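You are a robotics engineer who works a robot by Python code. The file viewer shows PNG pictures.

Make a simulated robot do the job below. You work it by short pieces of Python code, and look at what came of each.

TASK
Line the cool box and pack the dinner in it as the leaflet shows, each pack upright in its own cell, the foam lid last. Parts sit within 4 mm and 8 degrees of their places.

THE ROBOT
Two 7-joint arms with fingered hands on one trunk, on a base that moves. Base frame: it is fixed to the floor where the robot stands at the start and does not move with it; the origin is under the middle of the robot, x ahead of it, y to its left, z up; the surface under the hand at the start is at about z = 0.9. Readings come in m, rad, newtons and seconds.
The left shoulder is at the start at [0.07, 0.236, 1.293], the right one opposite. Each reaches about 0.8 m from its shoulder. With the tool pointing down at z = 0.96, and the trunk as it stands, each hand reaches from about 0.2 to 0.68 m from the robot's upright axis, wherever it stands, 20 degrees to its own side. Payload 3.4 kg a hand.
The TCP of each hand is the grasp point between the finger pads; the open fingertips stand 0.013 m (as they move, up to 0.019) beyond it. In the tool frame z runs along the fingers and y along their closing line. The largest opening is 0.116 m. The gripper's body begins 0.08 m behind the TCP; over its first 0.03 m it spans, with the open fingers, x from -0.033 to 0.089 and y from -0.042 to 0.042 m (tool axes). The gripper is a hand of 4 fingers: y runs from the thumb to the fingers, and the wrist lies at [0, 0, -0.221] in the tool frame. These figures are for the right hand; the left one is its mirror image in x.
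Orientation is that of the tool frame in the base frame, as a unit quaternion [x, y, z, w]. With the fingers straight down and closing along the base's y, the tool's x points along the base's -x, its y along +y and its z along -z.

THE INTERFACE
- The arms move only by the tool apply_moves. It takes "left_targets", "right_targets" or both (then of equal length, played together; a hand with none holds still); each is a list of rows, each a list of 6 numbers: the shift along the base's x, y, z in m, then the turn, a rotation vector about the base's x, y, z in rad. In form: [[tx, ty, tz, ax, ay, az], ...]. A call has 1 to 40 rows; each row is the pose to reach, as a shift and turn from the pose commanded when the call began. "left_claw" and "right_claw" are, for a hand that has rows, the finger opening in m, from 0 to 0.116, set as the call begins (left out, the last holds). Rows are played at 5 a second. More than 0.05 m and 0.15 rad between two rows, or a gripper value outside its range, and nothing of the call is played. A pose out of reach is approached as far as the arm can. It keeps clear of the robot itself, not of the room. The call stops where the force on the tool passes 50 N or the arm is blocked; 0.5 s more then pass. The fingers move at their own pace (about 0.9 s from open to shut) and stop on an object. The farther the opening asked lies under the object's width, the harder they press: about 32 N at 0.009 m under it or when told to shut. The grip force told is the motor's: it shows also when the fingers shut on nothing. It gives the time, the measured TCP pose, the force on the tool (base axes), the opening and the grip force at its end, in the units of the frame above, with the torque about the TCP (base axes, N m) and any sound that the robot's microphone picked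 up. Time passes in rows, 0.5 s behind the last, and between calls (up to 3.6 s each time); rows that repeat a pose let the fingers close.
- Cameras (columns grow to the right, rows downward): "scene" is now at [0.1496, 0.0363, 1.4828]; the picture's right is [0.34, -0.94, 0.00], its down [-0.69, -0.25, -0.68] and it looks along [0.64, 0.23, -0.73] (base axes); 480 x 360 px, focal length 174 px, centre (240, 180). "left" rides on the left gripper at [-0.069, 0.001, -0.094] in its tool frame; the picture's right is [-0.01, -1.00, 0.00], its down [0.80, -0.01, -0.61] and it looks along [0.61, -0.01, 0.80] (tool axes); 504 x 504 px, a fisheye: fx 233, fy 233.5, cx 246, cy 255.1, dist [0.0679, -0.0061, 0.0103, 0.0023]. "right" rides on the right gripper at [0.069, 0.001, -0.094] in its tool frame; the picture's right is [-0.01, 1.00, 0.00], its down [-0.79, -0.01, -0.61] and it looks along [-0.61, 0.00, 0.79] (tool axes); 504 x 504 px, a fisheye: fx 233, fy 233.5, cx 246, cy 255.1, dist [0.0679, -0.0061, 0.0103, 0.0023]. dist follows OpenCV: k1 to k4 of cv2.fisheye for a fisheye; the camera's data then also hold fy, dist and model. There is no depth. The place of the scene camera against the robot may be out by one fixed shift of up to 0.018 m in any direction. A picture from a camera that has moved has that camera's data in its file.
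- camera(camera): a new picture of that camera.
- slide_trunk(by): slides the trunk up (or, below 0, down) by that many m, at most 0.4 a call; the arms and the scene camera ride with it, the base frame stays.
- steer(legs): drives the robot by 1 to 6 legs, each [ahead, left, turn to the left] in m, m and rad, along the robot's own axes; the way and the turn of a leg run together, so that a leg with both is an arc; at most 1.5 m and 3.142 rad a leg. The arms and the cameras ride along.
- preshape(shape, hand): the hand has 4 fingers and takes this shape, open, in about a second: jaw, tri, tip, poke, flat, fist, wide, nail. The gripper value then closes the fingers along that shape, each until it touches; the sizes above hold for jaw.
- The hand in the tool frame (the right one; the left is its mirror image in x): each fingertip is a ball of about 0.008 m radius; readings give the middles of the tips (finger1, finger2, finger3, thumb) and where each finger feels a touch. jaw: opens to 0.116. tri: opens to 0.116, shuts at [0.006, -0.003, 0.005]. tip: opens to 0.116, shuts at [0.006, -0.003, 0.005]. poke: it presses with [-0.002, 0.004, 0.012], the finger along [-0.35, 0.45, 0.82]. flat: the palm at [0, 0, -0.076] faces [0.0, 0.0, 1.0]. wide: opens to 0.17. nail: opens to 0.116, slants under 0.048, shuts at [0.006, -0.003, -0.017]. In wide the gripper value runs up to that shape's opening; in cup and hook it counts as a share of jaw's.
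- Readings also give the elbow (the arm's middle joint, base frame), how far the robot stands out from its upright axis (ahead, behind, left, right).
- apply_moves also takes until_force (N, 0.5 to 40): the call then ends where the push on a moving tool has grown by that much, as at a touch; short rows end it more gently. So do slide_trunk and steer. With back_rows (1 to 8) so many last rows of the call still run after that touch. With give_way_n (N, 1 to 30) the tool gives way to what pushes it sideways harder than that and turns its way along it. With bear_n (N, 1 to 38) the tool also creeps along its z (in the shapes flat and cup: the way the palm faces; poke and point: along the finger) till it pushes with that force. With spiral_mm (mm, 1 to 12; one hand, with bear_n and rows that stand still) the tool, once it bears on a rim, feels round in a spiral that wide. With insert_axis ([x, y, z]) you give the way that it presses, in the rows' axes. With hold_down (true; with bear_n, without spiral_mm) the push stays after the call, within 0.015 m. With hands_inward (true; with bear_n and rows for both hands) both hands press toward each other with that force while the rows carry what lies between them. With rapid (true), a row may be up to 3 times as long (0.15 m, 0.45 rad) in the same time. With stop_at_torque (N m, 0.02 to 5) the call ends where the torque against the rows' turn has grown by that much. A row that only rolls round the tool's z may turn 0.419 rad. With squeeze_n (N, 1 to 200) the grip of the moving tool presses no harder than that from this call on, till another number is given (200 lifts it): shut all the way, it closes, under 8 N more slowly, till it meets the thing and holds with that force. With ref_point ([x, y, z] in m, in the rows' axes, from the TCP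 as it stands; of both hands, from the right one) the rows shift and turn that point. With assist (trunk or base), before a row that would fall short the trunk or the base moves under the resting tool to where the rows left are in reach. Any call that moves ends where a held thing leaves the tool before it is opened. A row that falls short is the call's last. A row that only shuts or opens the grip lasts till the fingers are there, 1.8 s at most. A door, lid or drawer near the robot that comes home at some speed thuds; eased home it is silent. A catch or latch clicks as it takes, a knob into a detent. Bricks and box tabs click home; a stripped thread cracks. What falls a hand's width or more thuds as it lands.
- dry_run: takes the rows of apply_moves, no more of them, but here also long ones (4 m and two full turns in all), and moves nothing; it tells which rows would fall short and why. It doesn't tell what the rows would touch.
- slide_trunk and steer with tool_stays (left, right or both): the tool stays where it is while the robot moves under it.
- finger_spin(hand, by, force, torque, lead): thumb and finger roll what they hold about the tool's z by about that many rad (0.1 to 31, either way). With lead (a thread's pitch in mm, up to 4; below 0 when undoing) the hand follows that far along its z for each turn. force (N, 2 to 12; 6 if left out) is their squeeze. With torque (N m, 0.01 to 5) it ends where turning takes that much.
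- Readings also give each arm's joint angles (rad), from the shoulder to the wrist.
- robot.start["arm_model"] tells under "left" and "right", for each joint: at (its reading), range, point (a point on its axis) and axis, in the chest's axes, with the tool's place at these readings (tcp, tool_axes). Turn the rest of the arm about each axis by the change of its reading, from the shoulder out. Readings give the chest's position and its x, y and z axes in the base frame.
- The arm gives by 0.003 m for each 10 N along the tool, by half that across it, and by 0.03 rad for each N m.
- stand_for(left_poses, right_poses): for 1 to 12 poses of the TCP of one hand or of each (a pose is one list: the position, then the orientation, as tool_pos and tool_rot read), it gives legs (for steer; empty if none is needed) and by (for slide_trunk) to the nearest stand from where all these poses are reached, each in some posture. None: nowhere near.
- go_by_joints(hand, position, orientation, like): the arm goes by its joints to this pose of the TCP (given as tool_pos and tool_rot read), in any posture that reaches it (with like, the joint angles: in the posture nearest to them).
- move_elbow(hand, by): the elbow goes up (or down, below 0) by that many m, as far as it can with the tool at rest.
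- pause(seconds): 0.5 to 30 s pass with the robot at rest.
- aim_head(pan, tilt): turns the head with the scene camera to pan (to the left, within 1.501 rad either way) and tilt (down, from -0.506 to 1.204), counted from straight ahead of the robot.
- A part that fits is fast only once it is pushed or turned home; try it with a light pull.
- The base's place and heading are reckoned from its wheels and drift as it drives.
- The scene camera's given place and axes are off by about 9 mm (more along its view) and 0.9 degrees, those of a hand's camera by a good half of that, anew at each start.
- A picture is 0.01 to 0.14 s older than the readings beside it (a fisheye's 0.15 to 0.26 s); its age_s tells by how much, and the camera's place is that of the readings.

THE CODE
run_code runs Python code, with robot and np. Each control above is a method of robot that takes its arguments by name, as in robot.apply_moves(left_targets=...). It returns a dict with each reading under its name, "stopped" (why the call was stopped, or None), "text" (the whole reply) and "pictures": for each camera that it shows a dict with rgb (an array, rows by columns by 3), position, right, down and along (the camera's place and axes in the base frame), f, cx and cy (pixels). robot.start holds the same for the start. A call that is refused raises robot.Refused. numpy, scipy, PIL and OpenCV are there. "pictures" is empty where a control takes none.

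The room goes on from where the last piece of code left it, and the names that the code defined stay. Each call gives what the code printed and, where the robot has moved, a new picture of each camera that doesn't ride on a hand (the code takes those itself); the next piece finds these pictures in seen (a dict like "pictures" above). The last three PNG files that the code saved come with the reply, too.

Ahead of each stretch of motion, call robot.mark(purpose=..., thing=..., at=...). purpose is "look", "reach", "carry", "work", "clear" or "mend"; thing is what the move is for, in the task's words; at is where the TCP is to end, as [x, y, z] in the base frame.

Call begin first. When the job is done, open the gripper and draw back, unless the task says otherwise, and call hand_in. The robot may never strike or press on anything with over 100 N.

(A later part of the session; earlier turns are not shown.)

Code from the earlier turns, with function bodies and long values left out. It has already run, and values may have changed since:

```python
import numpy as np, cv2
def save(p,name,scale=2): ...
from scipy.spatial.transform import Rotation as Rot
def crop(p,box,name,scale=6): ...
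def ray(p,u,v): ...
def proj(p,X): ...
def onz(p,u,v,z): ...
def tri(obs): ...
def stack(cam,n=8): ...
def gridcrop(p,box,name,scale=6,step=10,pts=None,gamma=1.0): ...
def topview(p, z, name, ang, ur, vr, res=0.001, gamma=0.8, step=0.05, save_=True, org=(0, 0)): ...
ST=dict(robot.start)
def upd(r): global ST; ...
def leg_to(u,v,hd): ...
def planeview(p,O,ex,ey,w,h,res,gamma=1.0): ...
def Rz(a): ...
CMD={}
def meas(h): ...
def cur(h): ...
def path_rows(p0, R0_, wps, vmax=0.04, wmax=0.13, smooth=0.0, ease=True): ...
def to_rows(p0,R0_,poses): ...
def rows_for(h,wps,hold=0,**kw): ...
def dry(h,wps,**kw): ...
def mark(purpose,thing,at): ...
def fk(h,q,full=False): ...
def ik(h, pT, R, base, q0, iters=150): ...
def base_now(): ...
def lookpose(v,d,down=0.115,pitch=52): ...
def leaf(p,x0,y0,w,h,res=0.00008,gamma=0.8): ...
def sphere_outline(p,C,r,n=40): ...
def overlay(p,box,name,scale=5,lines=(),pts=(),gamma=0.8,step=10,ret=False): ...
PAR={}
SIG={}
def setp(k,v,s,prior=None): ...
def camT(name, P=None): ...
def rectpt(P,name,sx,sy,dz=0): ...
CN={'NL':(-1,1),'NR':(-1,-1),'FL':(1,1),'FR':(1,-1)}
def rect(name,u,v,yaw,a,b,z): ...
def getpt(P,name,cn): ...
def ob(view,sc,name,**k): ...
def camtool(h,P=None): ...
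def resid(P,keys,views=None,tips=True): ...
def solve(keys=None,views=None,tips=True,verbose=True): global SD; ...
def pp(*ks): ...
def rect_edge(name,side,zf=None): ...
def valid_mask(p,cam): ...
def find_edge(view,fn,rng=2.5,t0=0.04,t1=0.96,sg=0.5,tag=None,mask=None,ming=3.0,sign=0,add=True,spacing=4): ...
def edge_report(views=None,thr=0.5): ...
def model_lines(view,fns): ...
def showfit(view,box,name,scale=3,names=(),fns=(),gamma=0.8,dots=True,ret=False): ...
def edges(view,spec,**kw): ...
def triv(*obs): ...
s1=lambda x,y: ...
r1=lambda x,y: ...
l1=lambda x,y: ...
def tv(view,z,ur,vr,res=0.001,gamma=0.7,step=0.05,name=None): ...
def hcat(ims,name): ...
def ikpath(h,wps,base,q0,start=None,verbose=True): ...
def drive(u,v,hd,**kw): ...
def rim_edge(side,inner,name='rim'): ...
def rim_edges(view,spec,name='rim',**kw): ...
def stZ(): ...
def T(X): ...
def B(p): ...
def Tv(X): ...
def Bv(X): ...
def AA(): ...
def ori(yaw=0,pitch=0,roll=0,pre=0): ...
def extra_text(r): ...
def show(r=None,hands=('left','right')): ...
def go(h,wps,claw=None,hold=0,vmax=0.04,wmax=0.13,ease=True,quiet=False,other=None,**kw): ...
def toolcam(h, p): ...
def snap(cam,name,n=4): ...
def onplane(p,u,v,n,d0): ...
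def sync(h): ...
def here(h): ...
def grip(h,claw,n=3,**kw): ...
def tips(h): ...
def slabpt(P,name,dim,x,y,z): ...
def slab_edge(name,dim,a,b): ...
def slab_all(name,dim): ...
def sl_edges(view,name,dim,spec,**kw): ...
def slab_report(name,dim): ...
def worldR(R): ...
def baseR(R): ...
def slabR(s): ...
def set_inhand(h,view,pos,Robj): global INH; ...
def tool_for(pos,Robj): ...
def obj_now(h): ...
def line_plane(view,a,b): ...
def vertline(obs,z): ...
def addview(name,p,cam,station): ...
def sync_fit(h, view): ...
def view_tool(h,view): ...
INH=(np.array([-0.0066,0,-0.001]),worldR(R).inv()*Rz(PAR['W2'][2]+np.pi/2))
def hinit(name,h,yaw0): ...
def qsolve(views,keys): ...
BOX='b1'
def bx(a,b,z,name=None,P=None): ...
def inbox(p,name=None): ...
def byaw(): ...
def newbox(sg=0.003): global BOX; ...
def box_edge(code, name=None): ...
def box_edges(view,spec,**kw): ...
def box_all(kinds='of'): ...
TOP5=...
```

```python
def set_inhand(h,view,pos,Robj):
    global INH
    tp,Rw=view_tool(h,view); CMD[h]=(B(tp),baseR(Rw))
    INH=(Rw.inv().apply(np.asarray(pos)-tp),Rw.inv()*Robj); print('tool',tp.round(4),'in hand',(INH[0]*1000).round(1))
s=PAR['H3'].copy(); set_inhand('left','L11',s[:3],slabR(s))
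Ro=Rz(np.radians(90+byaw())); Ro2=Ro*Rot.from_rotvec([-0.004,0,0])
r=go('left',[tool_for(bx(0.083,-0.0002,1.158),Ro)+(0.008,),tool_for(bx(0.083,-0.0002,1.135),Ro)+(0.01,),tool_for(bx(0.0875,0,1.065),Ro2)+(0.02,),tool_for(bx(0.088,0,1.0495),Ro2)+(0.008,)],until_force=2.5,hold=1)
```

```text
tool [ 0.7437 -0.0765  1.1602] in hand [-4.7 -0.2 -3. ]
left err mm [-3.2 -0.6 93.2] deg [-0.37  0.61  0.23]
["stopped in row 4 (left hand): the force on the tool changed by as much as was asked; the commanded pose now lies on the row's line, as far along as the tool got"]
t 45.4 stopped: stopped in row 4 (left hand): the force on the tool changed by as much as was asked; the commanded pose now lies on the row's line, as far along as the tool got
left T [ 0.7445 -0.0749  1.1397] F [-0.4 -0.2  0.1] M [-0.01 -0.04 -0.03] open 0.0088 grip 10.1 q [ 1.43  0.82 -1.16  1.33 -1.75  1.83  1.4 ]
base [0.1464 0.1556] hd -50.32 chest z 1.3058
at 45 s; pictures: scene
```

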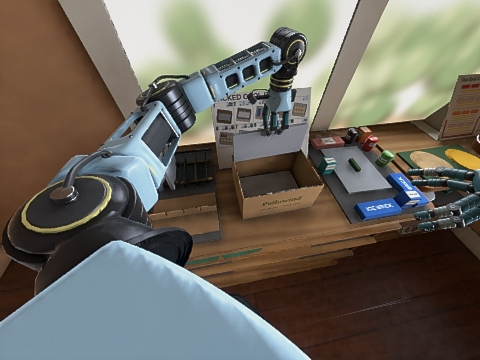

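```python
L12=snap('left','L12');R12=snap('right','R12'); hinit('H4','left',90+byaw())
hcat([showfit('L12',(130,0,320,380),None,3,[],slab_all('H4','dimL')+box_all('of'),ret=True),overlay(L12,(200,0,300,380),None,3,ret=True),showfit('R12',(125,175,245,260),None,6,[],slab_all('H4','dimL')+box_all('o'),ret=True)],'a.png')
```

```text
L12 tool by cam [ 0.7438 -0.0755  1.1411]
R12 tool by cam [ 0.4298 -0.3322  1.1492] vs cmd mm [-0.  -2.3 -0.8] deg [ 0.03  0.12 -0.07]
at 45 s; pictures: a.png
```

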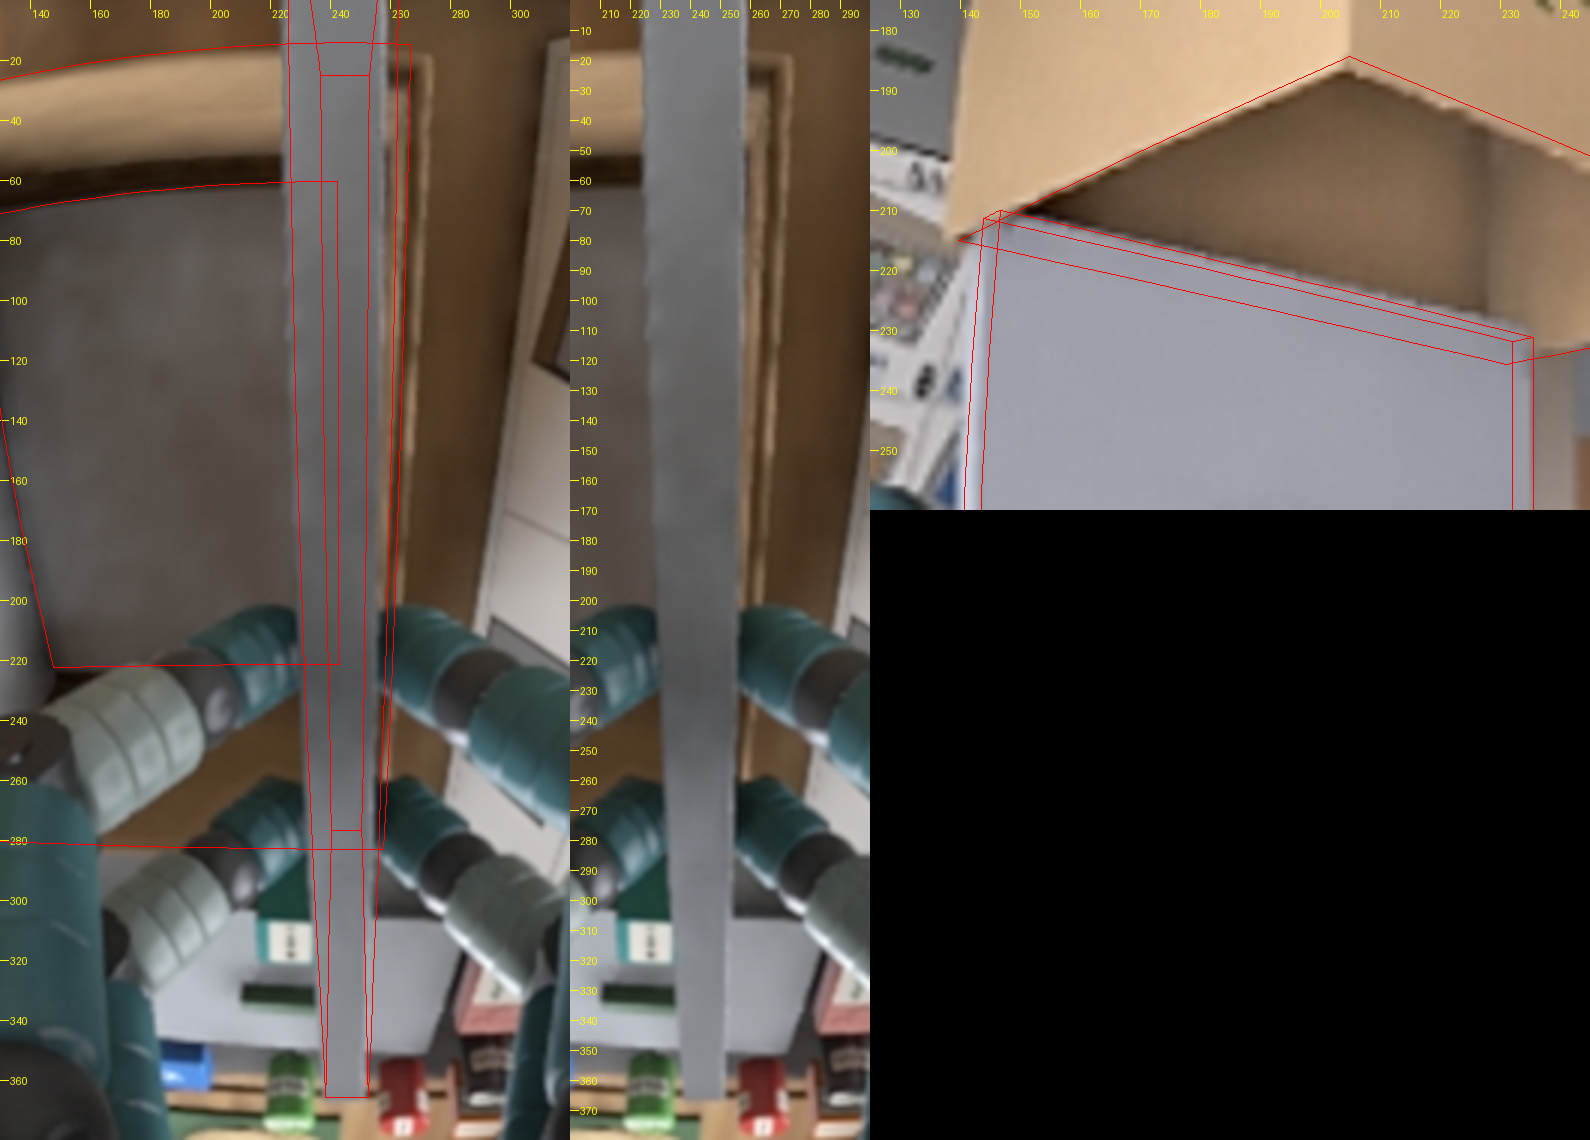

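```python
S12=snap('scene','S12')
newbox(0.005); PAR[BOX]=PAR[BOX]+[0.0025,-0.0018,-0.019]
for it in range(3):
    rg=3 if it==0 else 1.8
    box_edges('L12',[('Lo',0.08,0.8),('Lf',0.08,0.75),('Fo',0.55,0.97),('No',0.15,0.9),('Ro',0.35,0.65)],rng=rg)
    box_edges('R12',[('Lo',0.1,0.8),('Ri',0.1,0.8),('Ni',0.1,0.6),'VFR',('VNL',0.1,0.9),('VNR',0.2,0.9)],rng=min(rg,2))
    box_edges('S12',[('VNR',0.1,0.9),('VNL',0.1,0.9),('Nb',0.1,0.9),('Ff',0.1,0.8)],rng=1.5)
    sl_edges('L12','H4','dimL',TOP5,rng=rg)
    sl_edges('R12','H4','dimL',[((-1,1,1),(1,1,1),0.15,0.9),((1,1,0),(1,1,1)),((-1,1,0),(1,1,0),0.03,0.25),((-1,1,0),(1,1,0),0.7,0.85),((-1,-1,0),(-1,-1,1),0.02,0.8)],rng=2)
    sl_edges('S12','H4','dimL',[((1,1,0),(1,1,1),0.15,0.9),((-1,1,0),(-1,1,1),0.1,0.8)],rng=1.5)
    qsolve(['L12','R12','S12'],[BOX,'H4'])
edge_report(['L12','R12','S12'],0.35); pp(BOX,'H4','v_L12','v_R12'); slab_report('H4','dimL')
showfit('L12',(30,0,320,380),'a.png',3,[],slab_all('H4','dimL')+box_all('of'))
showfit('R12',(120,100,310,290),'b.png',6,[],slab_all('H4','dimL')+box_all('ob'))
```

```text
n 356 median|r| 0.38 rms 0.82
n 362 median|r| 0.37 rms 0.79
n 358 median|r| 0.37 rms 0.77
L12 boxLo0 40 -0.65 0.84
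L12 boxNo3 40 0.52 0.15
L12 boxRo4 6 0.77 0.49
L12 H40 7 -0.24 0.77
L12 H41 5 1.03 0.19
L12 H42 15 -1.04 0.47
L12 H43 21 0.49 0.32
R12 H42 6 -1.46 0.72
R12 H44 10 0.35 0.48
S12 H40 4 -0.43 0.24
b2 [663.  -77.4  42. ] +- [0.5 0.6 1.7]
H4 [ 744.2  -71.2 1141.6 1636.3    9.2    8.9] +- [0.5 0.7 0.4 1.7 5.1 3.5]
v_L12 [ 0.3 -1.3  1.2 -1.7  1.3  1.4] +- [0.5 0.5 0.4 1.2 1.3 1.3]
v_R12 [ 0.4 -0.5  0.3 -1.1  1.4  0.6] +- [0.6 0.5 0.6 1.  1.1 1.3]
top -x [  84.4 -125.5 1142.7]
top +x [  78.3  131.1 1140.4]
bot -x [  83.3 -126.6 1025.1]
bot +x [  77.3  130.  1022.8]
inner half [ 96.43372789 130.53462926] floor half [ 79.60479676 114.77435968]
at 45 s; pictures: a.png, b.png
```

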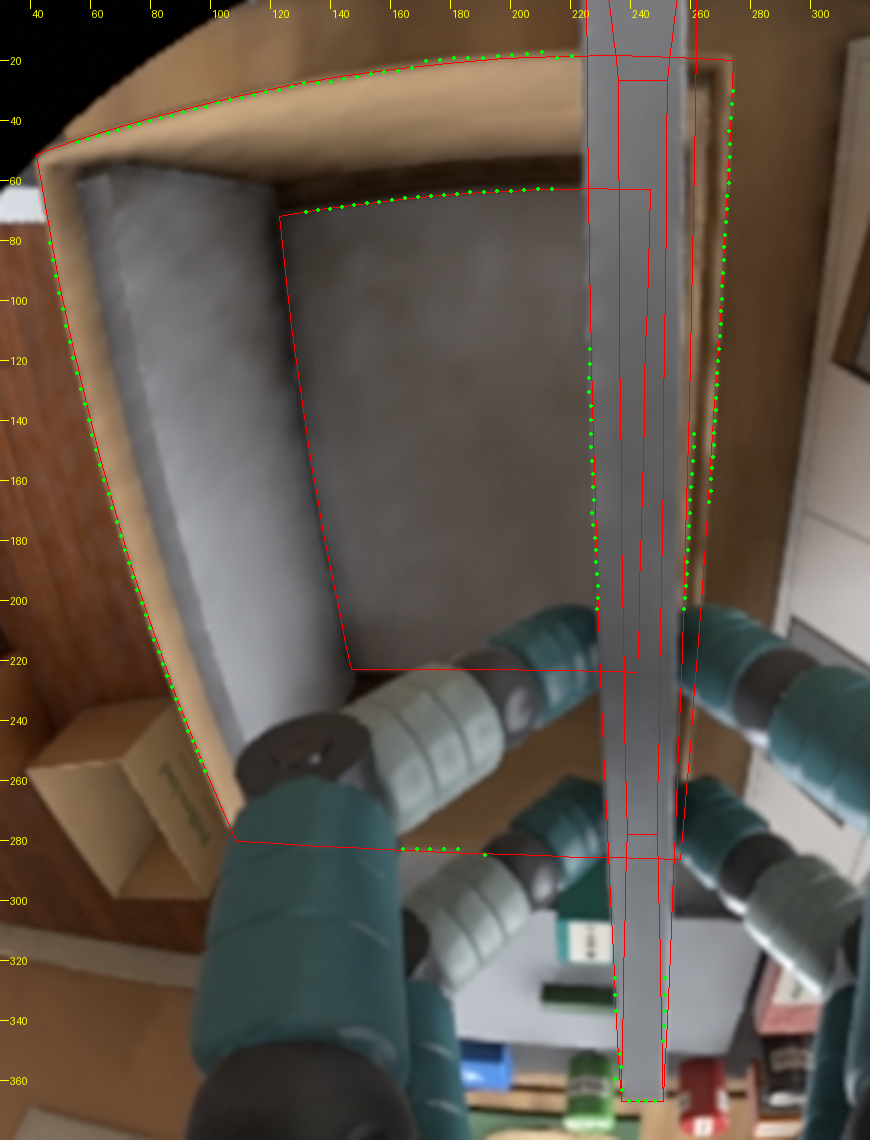

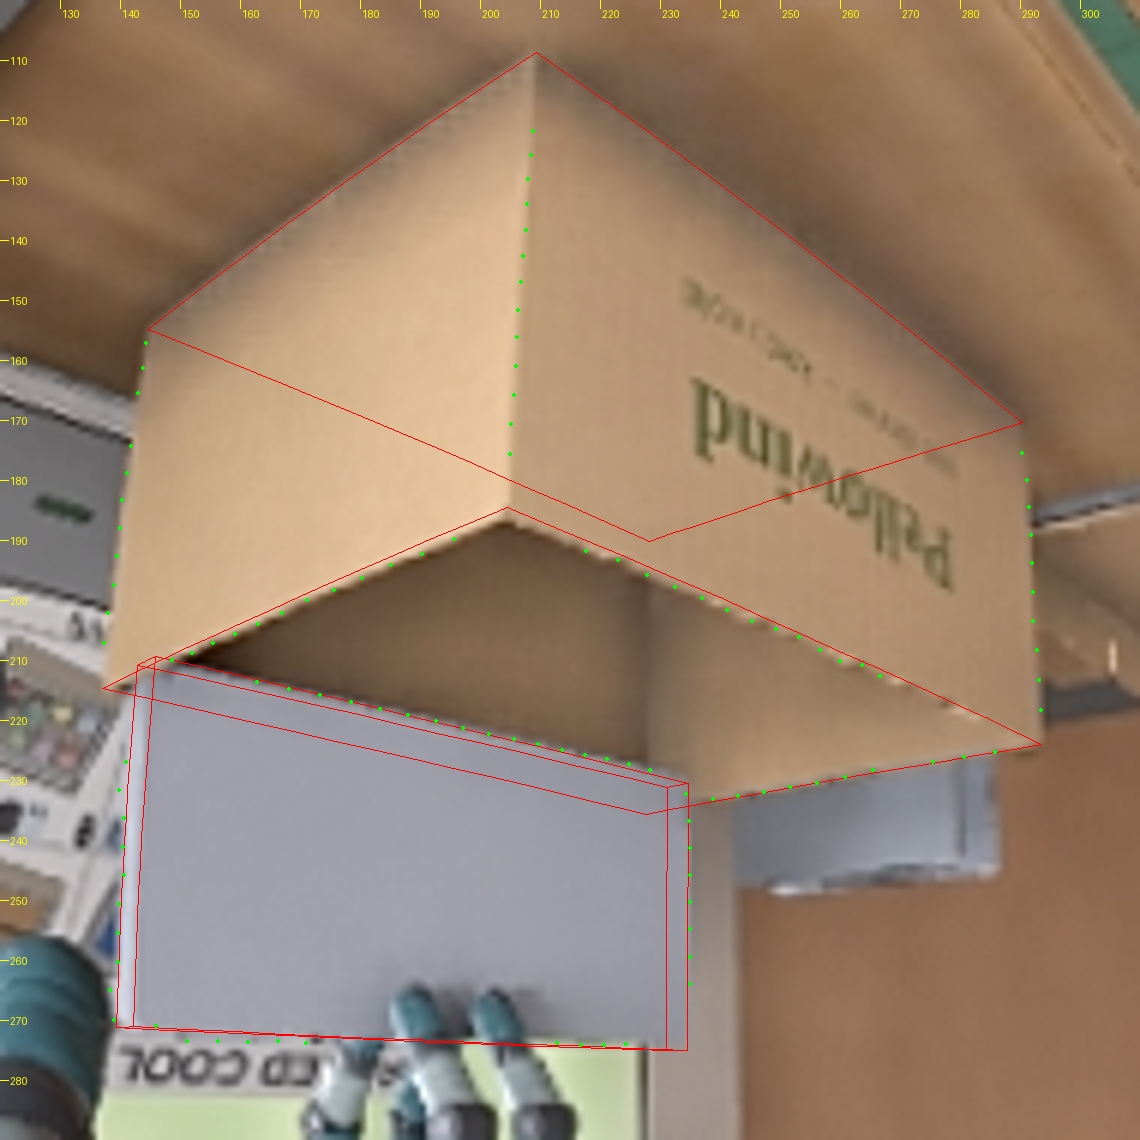

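```python
print(sync_fit('left','L12')); po,Rob=obj_now('left'); print(inbox(po),np.degrees((Rz(np.radians(90+byaw())).inv()*Rob).as_rotvec()))
Ro=Rz(np.radians(90+byaw())); Ro2=Ro*Rot.from_rotvec([-0.003,0,0])
mark('carry','second long foam wall',bx(0.088,0,1.048))
r=go('left',[tool_for(bx(0.082,0.0,1.138),Ro)+(0.003,),tool_for(bx(0.083,0.0,1.125),Ro)+(0.01,),tool_for(bx(0.087,0,1.065),Ro2)+(0.02,),tool_for(bx(0.0878,0,1.0495),Ro2)+(0.008,)],until_force=2.5,hold=1)
```

```text
[ 0.74423932 -0.07540298  1.13951776]
[0.08128313 0.00330107 1.14243368] [0.11006362 0.561053   1.60309493]
left err mm [-1.1 -1.8  1.9] deg [0.42 0.26 0.09]
t 50.0 stopped: None
left T [ 0.7496 -0.0802  1.0484] F [ 0.2 -0.4  2.5] M [-0.02 -0.02  0.03] open 0.0088 grip 10.0 q [ 1.28  0.8  -1.21  1.28 -1.82  1.65  1.35]
base [0.1464 0.1558] hd -50.32 chest z 1.3059
at 50 s; pictures: scene
```

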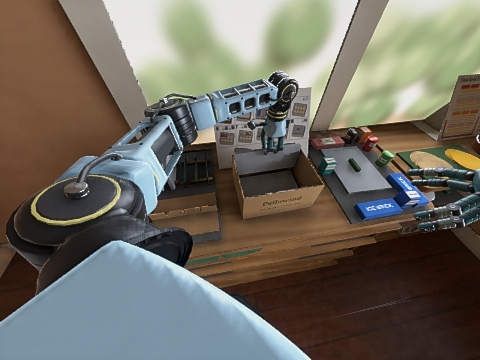

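```python
L13=snap('left','L13');R13=snap('right','R13'); hinit('H5','left',90+byaw())
hcat([showfit('L13',(130,0,320,380),None,3,[],slab_all('H5','dimL')+box_all('of'),ret=True),overlay(L13,(200,0,300,380),None,3,ret=True),showfit('R13',(125,175,245,260),None,6,[],slab_all('H5','dimL')+box_all('o'),ret=True)],'a.png')
```

```text
L13 tool by cam [ 0.7498 -0.0783  1.048 ] vs cmd mm [-1.   0.1  1.5] deg [0.4  0.13 0.02]
R13 tool by cam [ 0.4294 -0.3318  1.1495] vs cmd mm [-0.4 -2.  -0.5] deg [ 0.01  0.1  -0.07]
at 50 s; pictures: a.png
```

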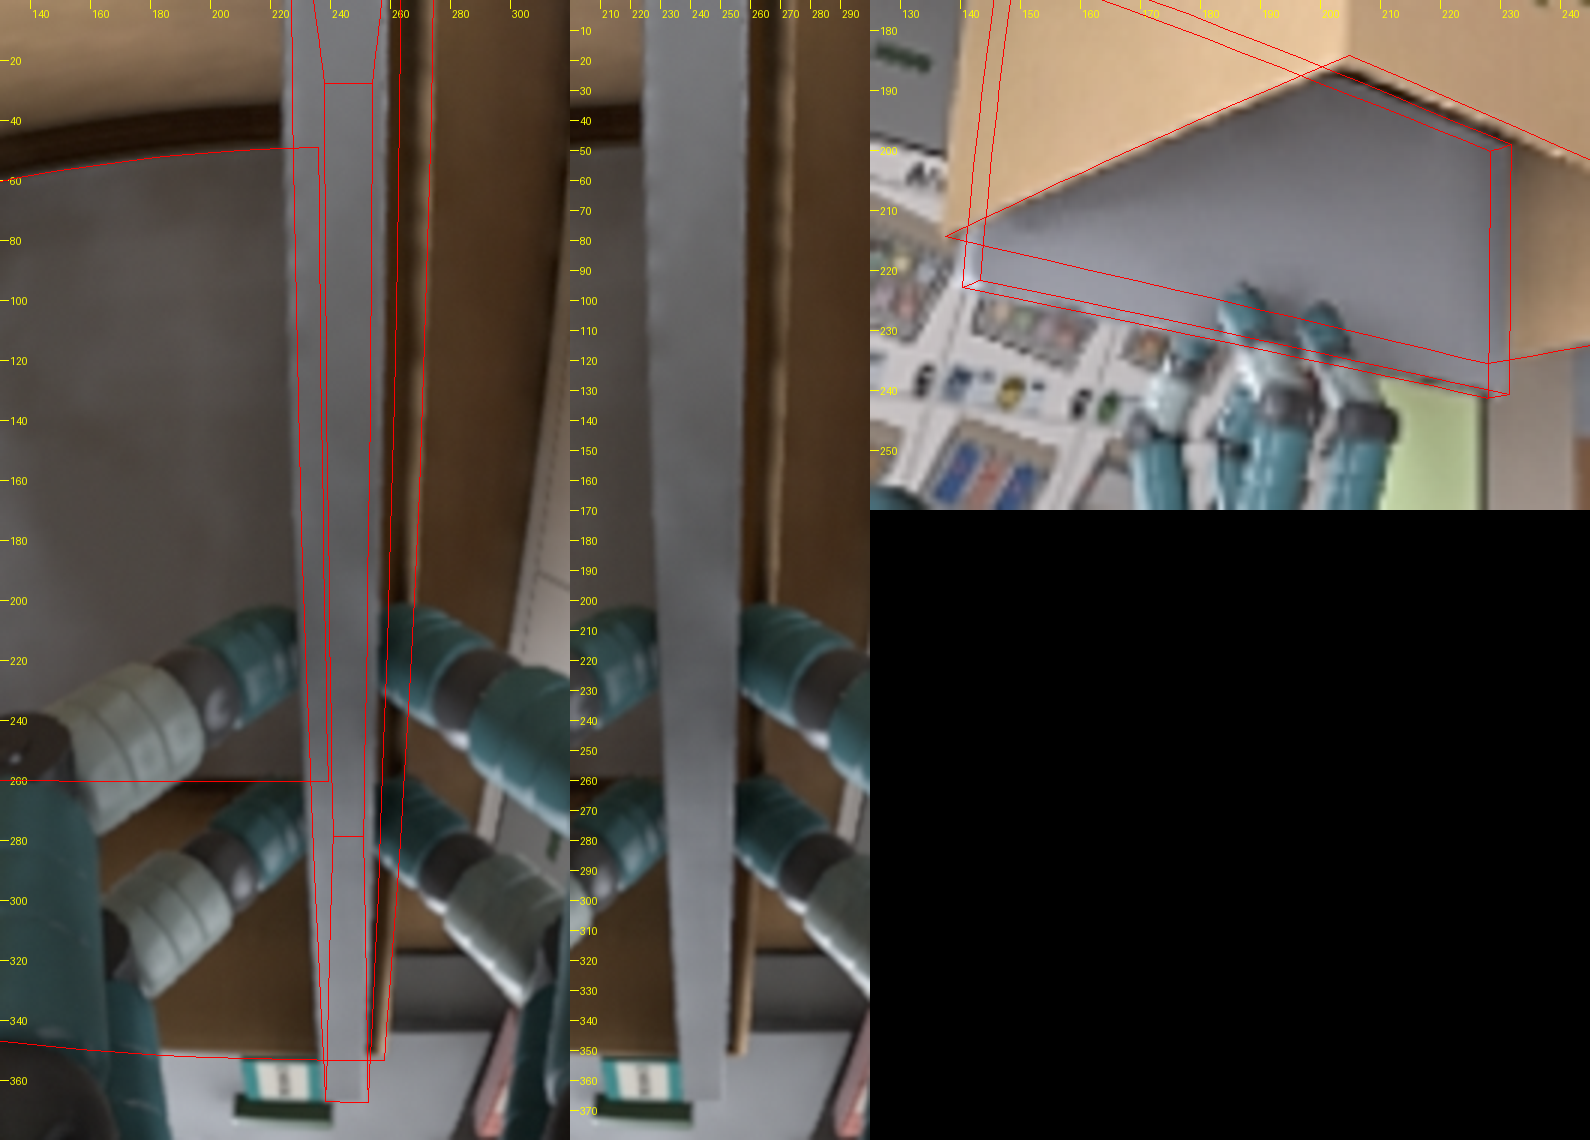

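```python
print(ST['left_touch'],ST['left_fingertips'])
p,R=here('left')
go('left',[(p+[0.0025,0.0001,0.002],R)],hold=2)
print(ST['left_touch'],ST['left_fingertips'])
L14=snap('left','L14')
hcat([overlay(L13,(200,0,300,380),None,3,ret=True),overlay(L14,(200,0,300,380),None,3,ret=True)],'a.png')
```

```text
[[-0.0197, 0.0056, 0.0045], [0.019, 0.0063, 0.0042], [0.0192, -0.0074, 0.0044], [-0.0179, -0.0061, 0.0056]] [[-0.0202, 0.012, 0.0043], [0.0188, 0.0121, 0.004], [0.0189, -0.0112, 0.0037], [-0.0196, -0.0114, 0.0042]]
left err mm [-0.8 -1.2  1.7] deg [0.42 0.26 0.09]
t 50.7 stopped: None
left T [ 0.7525 -0.0795  1.0502] F [1.1 0.2 0.3] M [ 0.   -0.02 -0.01] open 0.0088 grip 10.1 q [ 1.28  0.8  -1.21  1.27 -1.81  1.66  1.34]
base [0.1463 0.1557] hd -50.32 chest z 1.3058
[[-0.0189, 0.0059, 0.0045], [0.0195, 0.0065, 0.0037], [0.0189, -0.0055, 0.0043], [-0.019, -0.0055, 0.0045]] [[-0.0202, 0.012, 0.0043], [0.0188, 0.0121, 0.004], [0.0189, -0.0112, 0.0037], [-0.0196, -0.0114, 0.0042]]
L14 tool by cam [ 0.7523 -0.0796  1.0494] vs cmd mm [-1.  -1.3  0.9] deg [0.46 0.18 0.11]
at 51 s; pictures: scene, a.png
```

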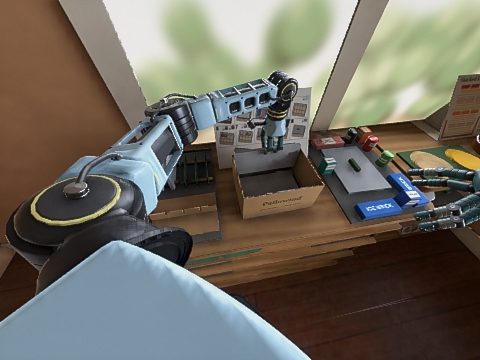

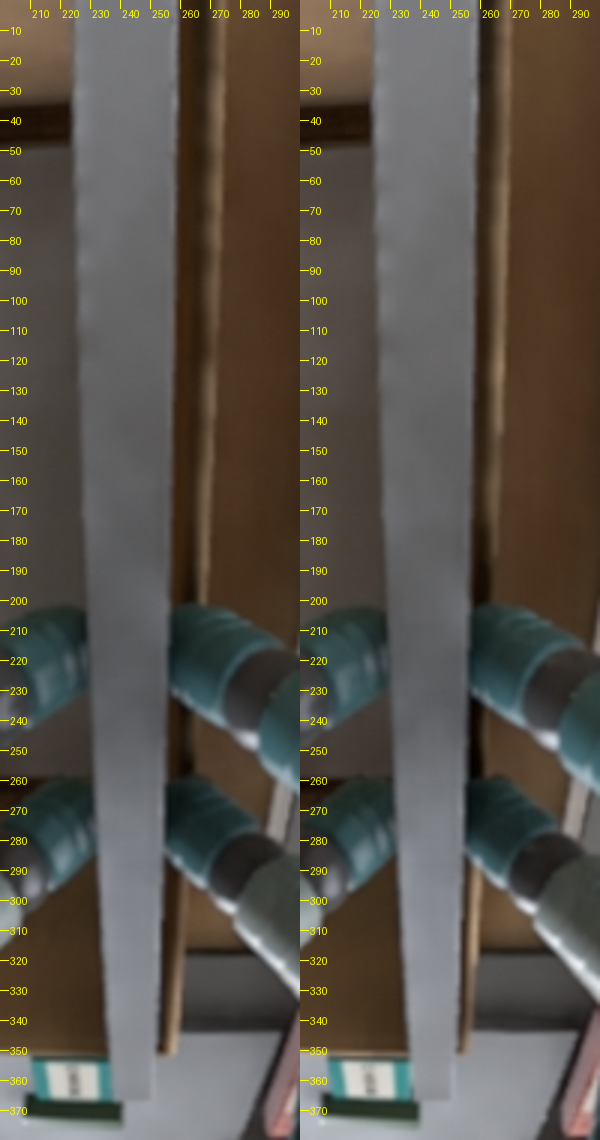

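```python
p,R=here('left')
mark('clear','second long foam wall',p+[0,0,0.05])
grip('left',0.03,n=2)
L15=snap('left','L15')
showfit('L15',(0,0,400,380),'a.png',3,[],box_all('of'))
```

```text
left err mm [-1.  -1.2  2. ] deg [0.42 0.26 0.09]
t 52.1 stopped: None
left T [ 0.7523 -0.0795  1.0505] F [ 0.3 -0.2 -0.8] M [-0.01  0.01  0.02] open 0.0309 grip 0.0 q [ 1.28  0.8  -1.21  1.27 -1.82  1.66  1.34]
base [0.1464 0.1558] hd -50.32 chest z 1.3059
L15 tool by cam [ 0.7521 -0.0796  1.0497] vs cmd mm [-1.2 -1.3  1.2] deg [0.46 0.14 0.1 ]
at 52 s; pictures: scene, a.png
```

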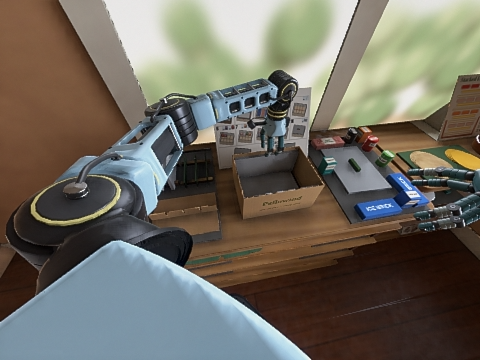

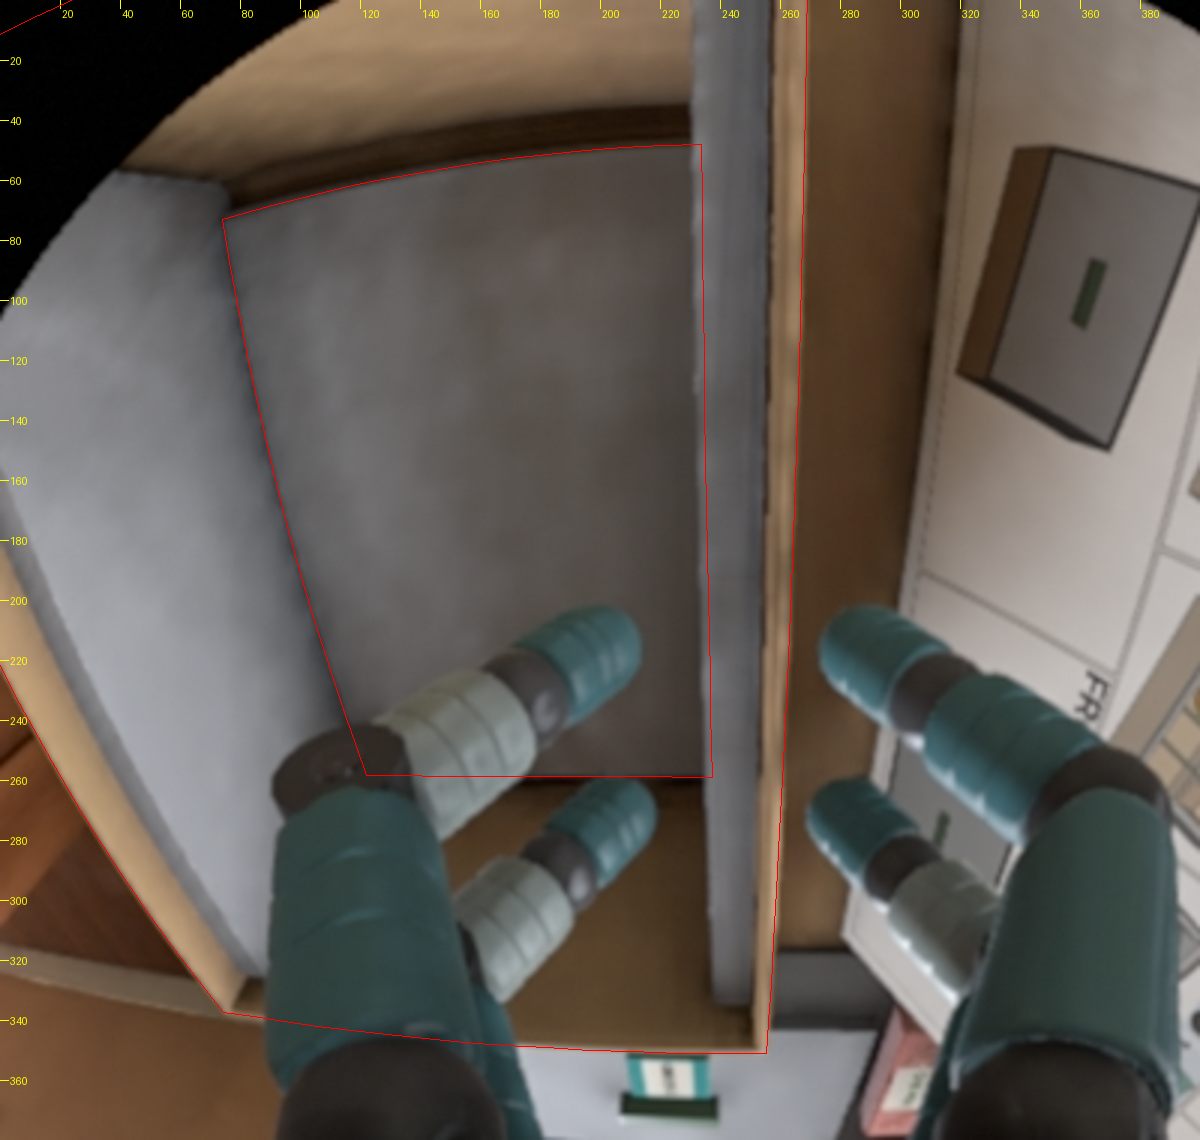

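```python
w=PAR['SA']; Rg=ori(np.degrees(w[2])); g=np.array([w[0],w[1],1.0228])
p,R=here('left')
mark('reach','short foam wall',g)
go('left',[(p+[0,0,0.03],R),((0.79,0.24,1.085),ori(10)),(g+[0,0,0.045],Rg),(g+[0,0,0.02],Rg,0.02),(g,Rg,0.012)],claw=0.026)
L16=snap('left','L16')
showfit('L16',(100,0,400,380),'a.png',3,['SA','SB'])
```

```text
left err mm [0.3 0.2 1.2] deg [ 0.21 -0.15  0.32]
t 56.2 stopped: None
left T [0.8044 0.3095 1.024 ] F [-1.   0.6 -0.2] M [ 0.03  0.01 -0.01] open 0.026 grip 0.1 q [ 1.1   1.88 -1.41  1.64 -1.45  1.26 -0.91]
base [0.1464 0.1558] hd -50.32 chest z 1.3047
L16 tool by cam [0.8052 0.31   1.0236] vs cmd mm [1.  0.7 0.8] deg [ 0.23 -0.22  0.32]
at 56 s; pictures: scene, a.png
```

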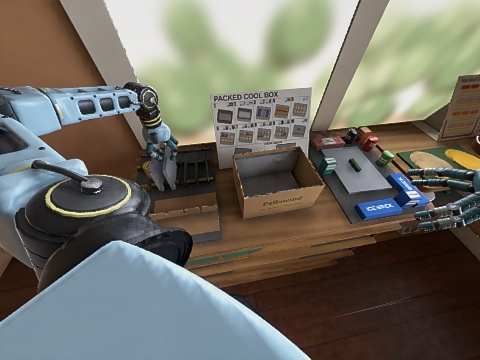

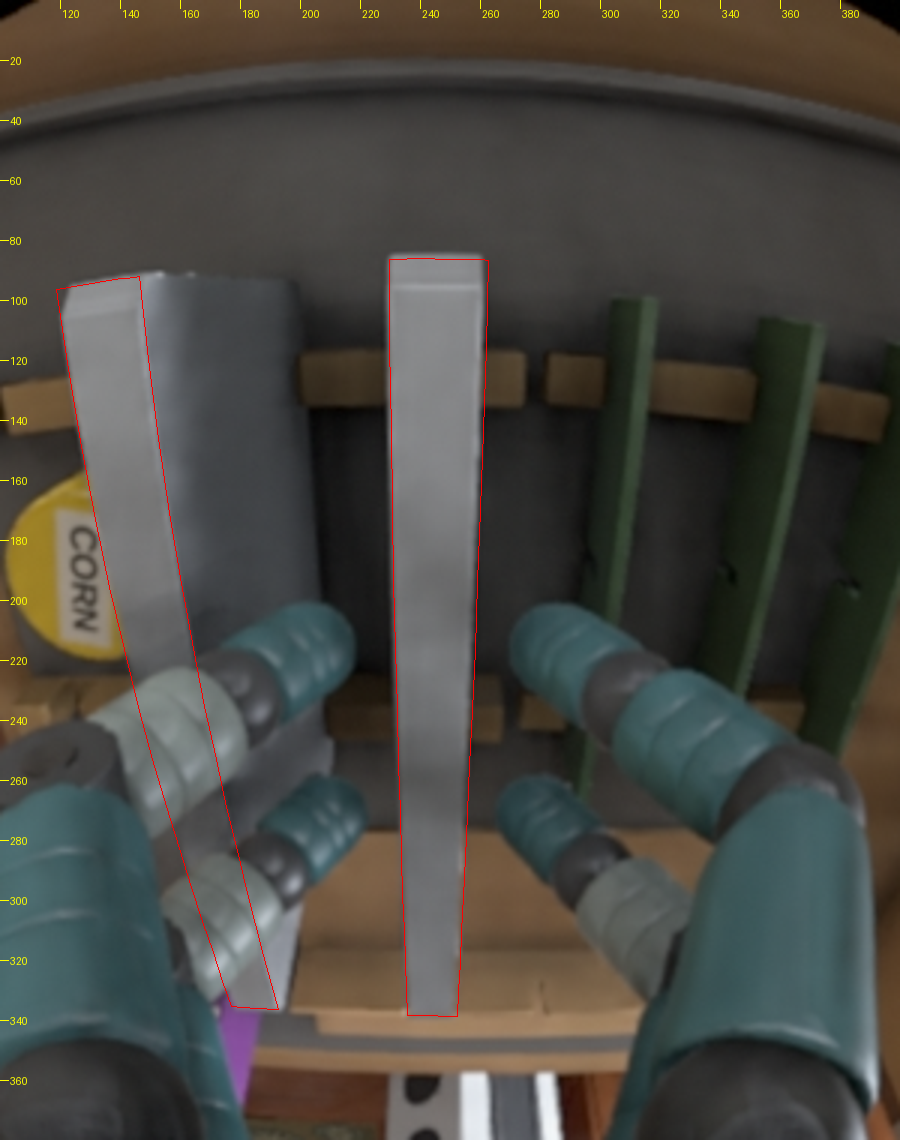

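```python
p,R=here('left')
go('left',[(p+[0,0,-0.002],R)],quiet=True)
grip('left',0.0,squeeze_n=10,n=2); print(ST['left_touch'])
p,R=here('left')
setp('dimS',[0.158,0.0125,0.1175],[0.0005,0.0003,0.001])
INH=(np.array([0.0003,0,-0.0015]),worldR(R).inv()*Rz(PAR['SA'][2]+np.radians(-0.2)))
Ro=Rz(np.radians(byaw()))
mark('carry','short foam wall',bx(0,-0.1225,1.05))
go('left',[(p+[0,0,0.03],R,0.02),(p+[0,0,0.12],R),(p+[-0.01,-0.03,0.143],R),tool_for(bx(0,-0.115,1.163),Ro)])
```

```text
left err mm [0.4 1.4 2.2] deg [ 0.21 -0.15  0.32]
t 58.5 stopped: None
left T [0.8046 0.3107 1.023 ] F [1.  0.4 0.5] M [-0.01  0.01  0.01] open 0.0083 grip 10.3 q [ 1.09  1.88 -1.42  1.65 -1.45  1.26 -0.9 ]
base [0.1464 0.1558] hd -50.32 chest z 1.3047
[[-0.0188, 0.0075, 0.0046], [0.0185, 0.0066, 0.0036], [0.0189, -0.0053, 0.0036], [-0.0187, -0.0048, 0.0044]]
left err mm [ 0.1 -1.7  1.9] deg [ 0.19 -0.26  0.31]
t 63.2 stopped: None
left T [ 0.6682 -0.194   1.1634] F [ 1.2 -0.7 -0.1] M [0.01 0.02 0.01] open 0.0076 grip 9.9 q [ 1.58  0.4  -1.29  1.01 -1.72  1.81 -0.06]
base [0.1463 0.1557] hd -50.32 chest z 1.3082
at 63 s; pictures: scene
```

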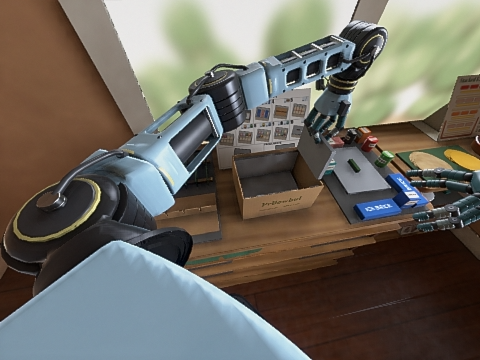

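```python
L17=snap('left','L17');R17=snap('right','R17'); hinit('H6','left',byaw())
def boxrect(name,a,b,yaw,la,lb,z):
    c=bx(a,b,z); rect(name,c[0],c[1],byaw()+yaw,la,lb,z)
boxrect('WF',-0.0885,0,0,0.0123,0.2565,1.0205); boxrect('WB',0.0885,0,0,0.0123,0.2565,1.0205)
for n in ['WF','WB']: SIG[n]=np.array([0.003,0.002,0.02,0.0002,0.0004,0.002])
showfit('L17',(0,0,400,380),'a.png',3.5,['WF','WB'],box_all('of')+slab_all('H6','dimS'))
showfit('R17',(120,170,310,310),'b.png',6,[],slab_all('H6','dimS')+box_all('o'))
```

```text
L17 tool by cam [ 0.6679 -0.1934  1.1636] vs cmd mm [-0.3 -1.1  2.1] deg [ 0.1  -0.34  0.23]
R17 tool by cam [ 0.4292 -0.3323  1.1493] vs cmd mm [-0.6 -2.5 -0.7] deg [ 0.05  0.09 -0.06]
at 63 s; pictures: a.png, b.png
```

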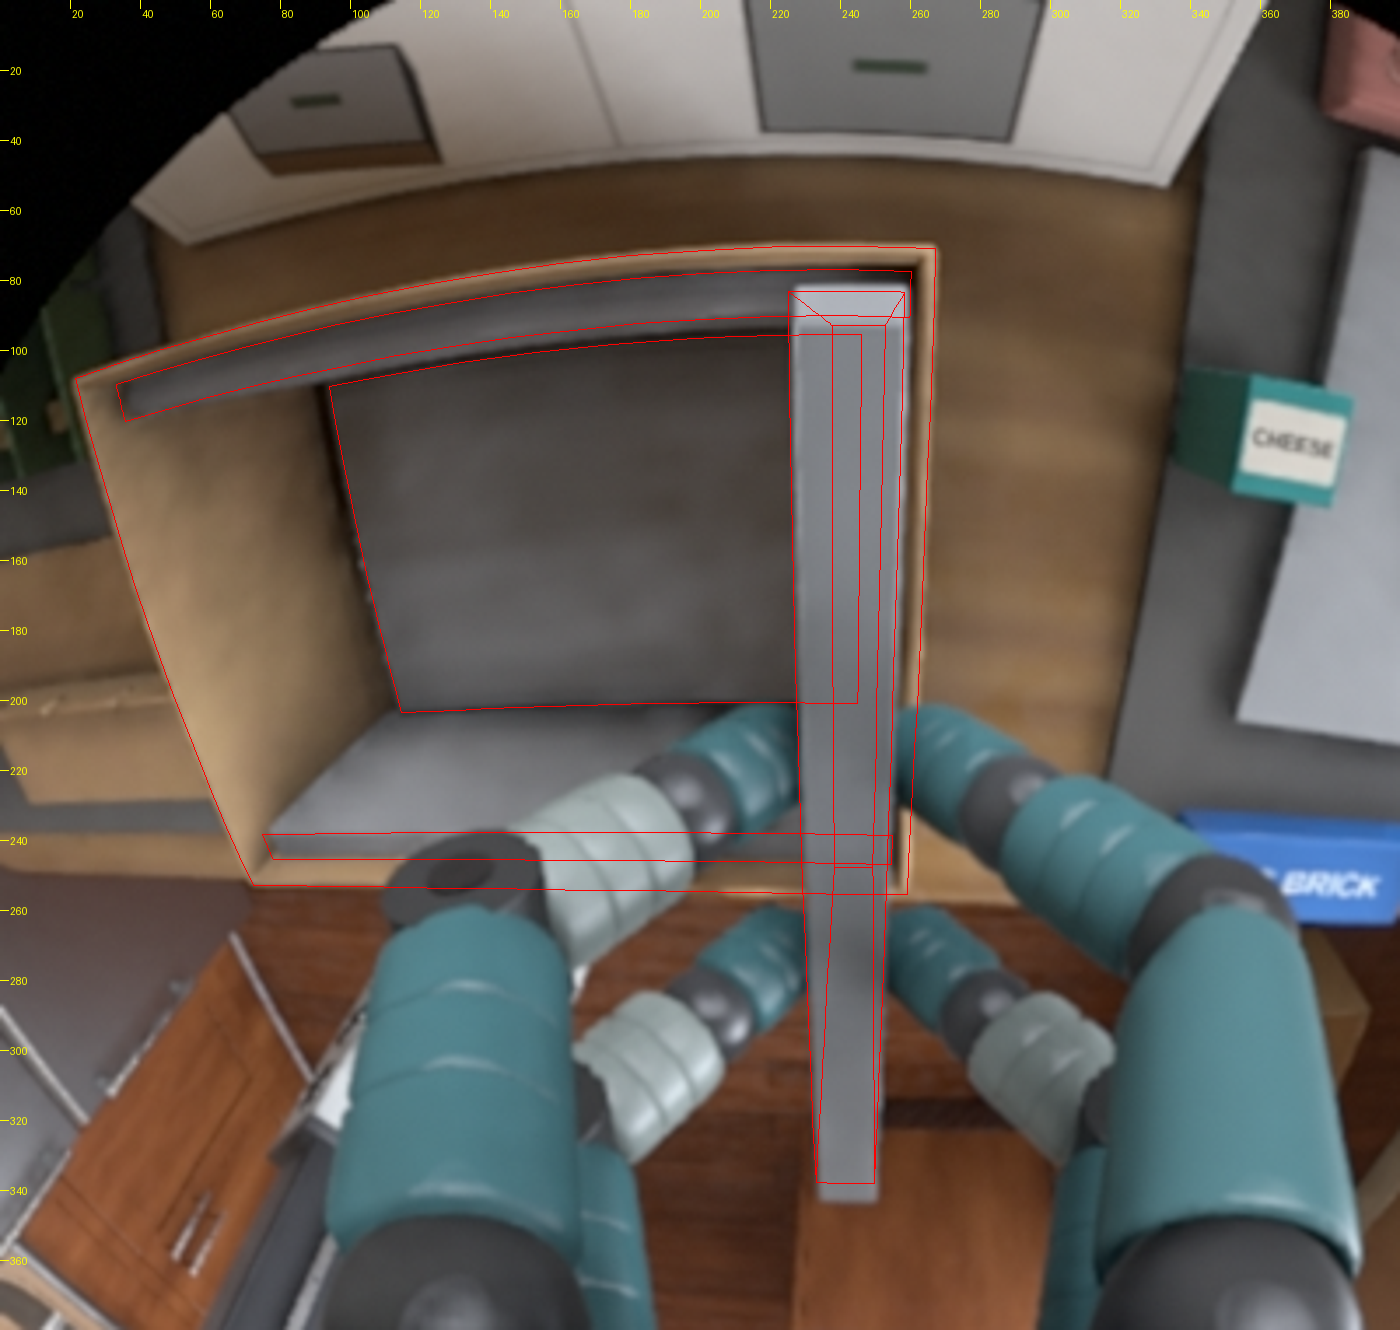

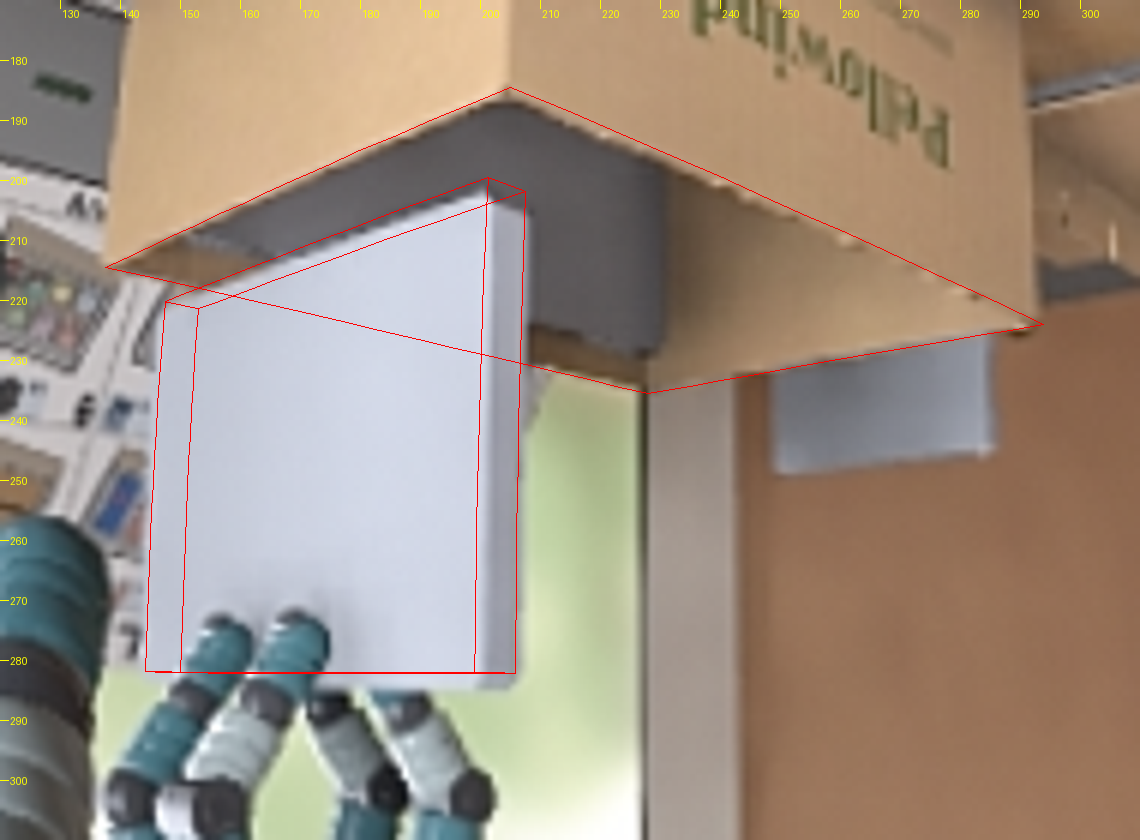

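```python
newbox(0.002)
PAR['H6']=PAR['H6']+[0,0,0.0015,0,0,0.02]; SIG['H6'][5]=0.03
for it in range(3):
    rg=3 if it==0 else 1.8
    box_edges('L17',[('Fo',0.15,0.95),('Lo',0.1,0.9),('Ro',0.35,0.95),('No',0.85,0.98),('Lf',0.1,0.9)],rng=1.8)
    box_edges('R17',[('Lo',0.1,0.8),('Ri',0.1,0.8),('Ni',0.1,0.6),'VFR',('VNL',0.1,0.9),('VNR',0.2,0.9)],rng=1.5)
    edges('L17',dict(WB=[('N',0.15,0.7)],WF=[('N',0.85,0.98),('F',0.85,0.98)]),rng=2.5,ming=1.5)
    sl_edges('L17','H6','dimS',[((-1,1,0),(1,1,0),0.72,0.93),((-1,-1,0),(1,-1,0),0.03,0.25),((-1,1,0),(1,1,0),0.03,0.25),((-1,1,0),(-1,-1,0),0.2,0.8),((1,1,0),(1,-1,0),0.2,0.8)],rng=rg)
    sl_edges('R17','H6','dimS',[((-1,-1,1),(1,-1,1),0.1,0.9),((-1,1,0),(-1,1,1),0.1,0.9),((-1,-1,0),(1,-1,0),0.05,0.25),((1,-1,0),(1,-1,1),0.3,0.9),((-1,-1,0),(-1,-1,1),0.1,0.9)],rng=rg)
    qsolve(['L17','R17'],[BOX,'H6','WF','WB'])
edge_report(['L17','R17'],0.35); pp(BOX,'H6','v_L17'); slab_report('H6','dimS')
for n in ['WF','WB']: print(n,inbox(rectpt(PAR,n,0,np.array([-1,0,1]))).round(4).tolist())
hcat([showfit('L17',(190,60,290,360),None,3.5,['WF','WB'],box_all('of')+slab_all('H6','dimS'),ret=True),showfit('R17',(130,180,230,300),None,8,[],slab_all('H6','dimS')+box_all('o'),ret=True)],'a.png')
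```

```text
n 323 median|r| 0.25 rms 0.54
n 328 median|r| 0.25 rms 0.53
n 328 median|r| 0.25 rms 0.53
L17 boxLf4 19 0.39 0.24
L17 H62 7 -0.63 0.07
R17 H61 9 -0.49 0.33
R17 H63 9 1.0 0.21
R17 H64 16 -0.75 0.31
b3 [663.4 -78.2  40.8] +- [0.6 0.6 1.7]
H6 [ 667.4 -192.6 1165.9   36.8    2.    17.3] +- [0.5 0.5 0.4 1.7 4.3 5.3]
v_L17 [-0.4  0.3  1.1  0.3  0.4  4.8] +- [0.5 0.5 0.4 1.3 1.1 1.2]
top -x [ -79.6 -114.1 1167.2]
top +x [  78.3 -114.8 1164.5]
bot -x [ -81.7 -113.9 1049.8]
bot +x [  76.3 -114.5 1047. ]
inner half [ 96.43372789 130.53462926] floor half [ 79.60479676 114.77435968]
WF [[-0.0889, -0.1276, 1.0201], [-0.0887, 0.0007, 1.0201], [-0.0885, 0.1289, 1.0201]]
WB [[0.0878, -0.1274, 1.0205], [0.0884, 0.0009, 1.0205], [0.089, 0.1291, 1.0205]]
at 63 s; pictures: a.png
```

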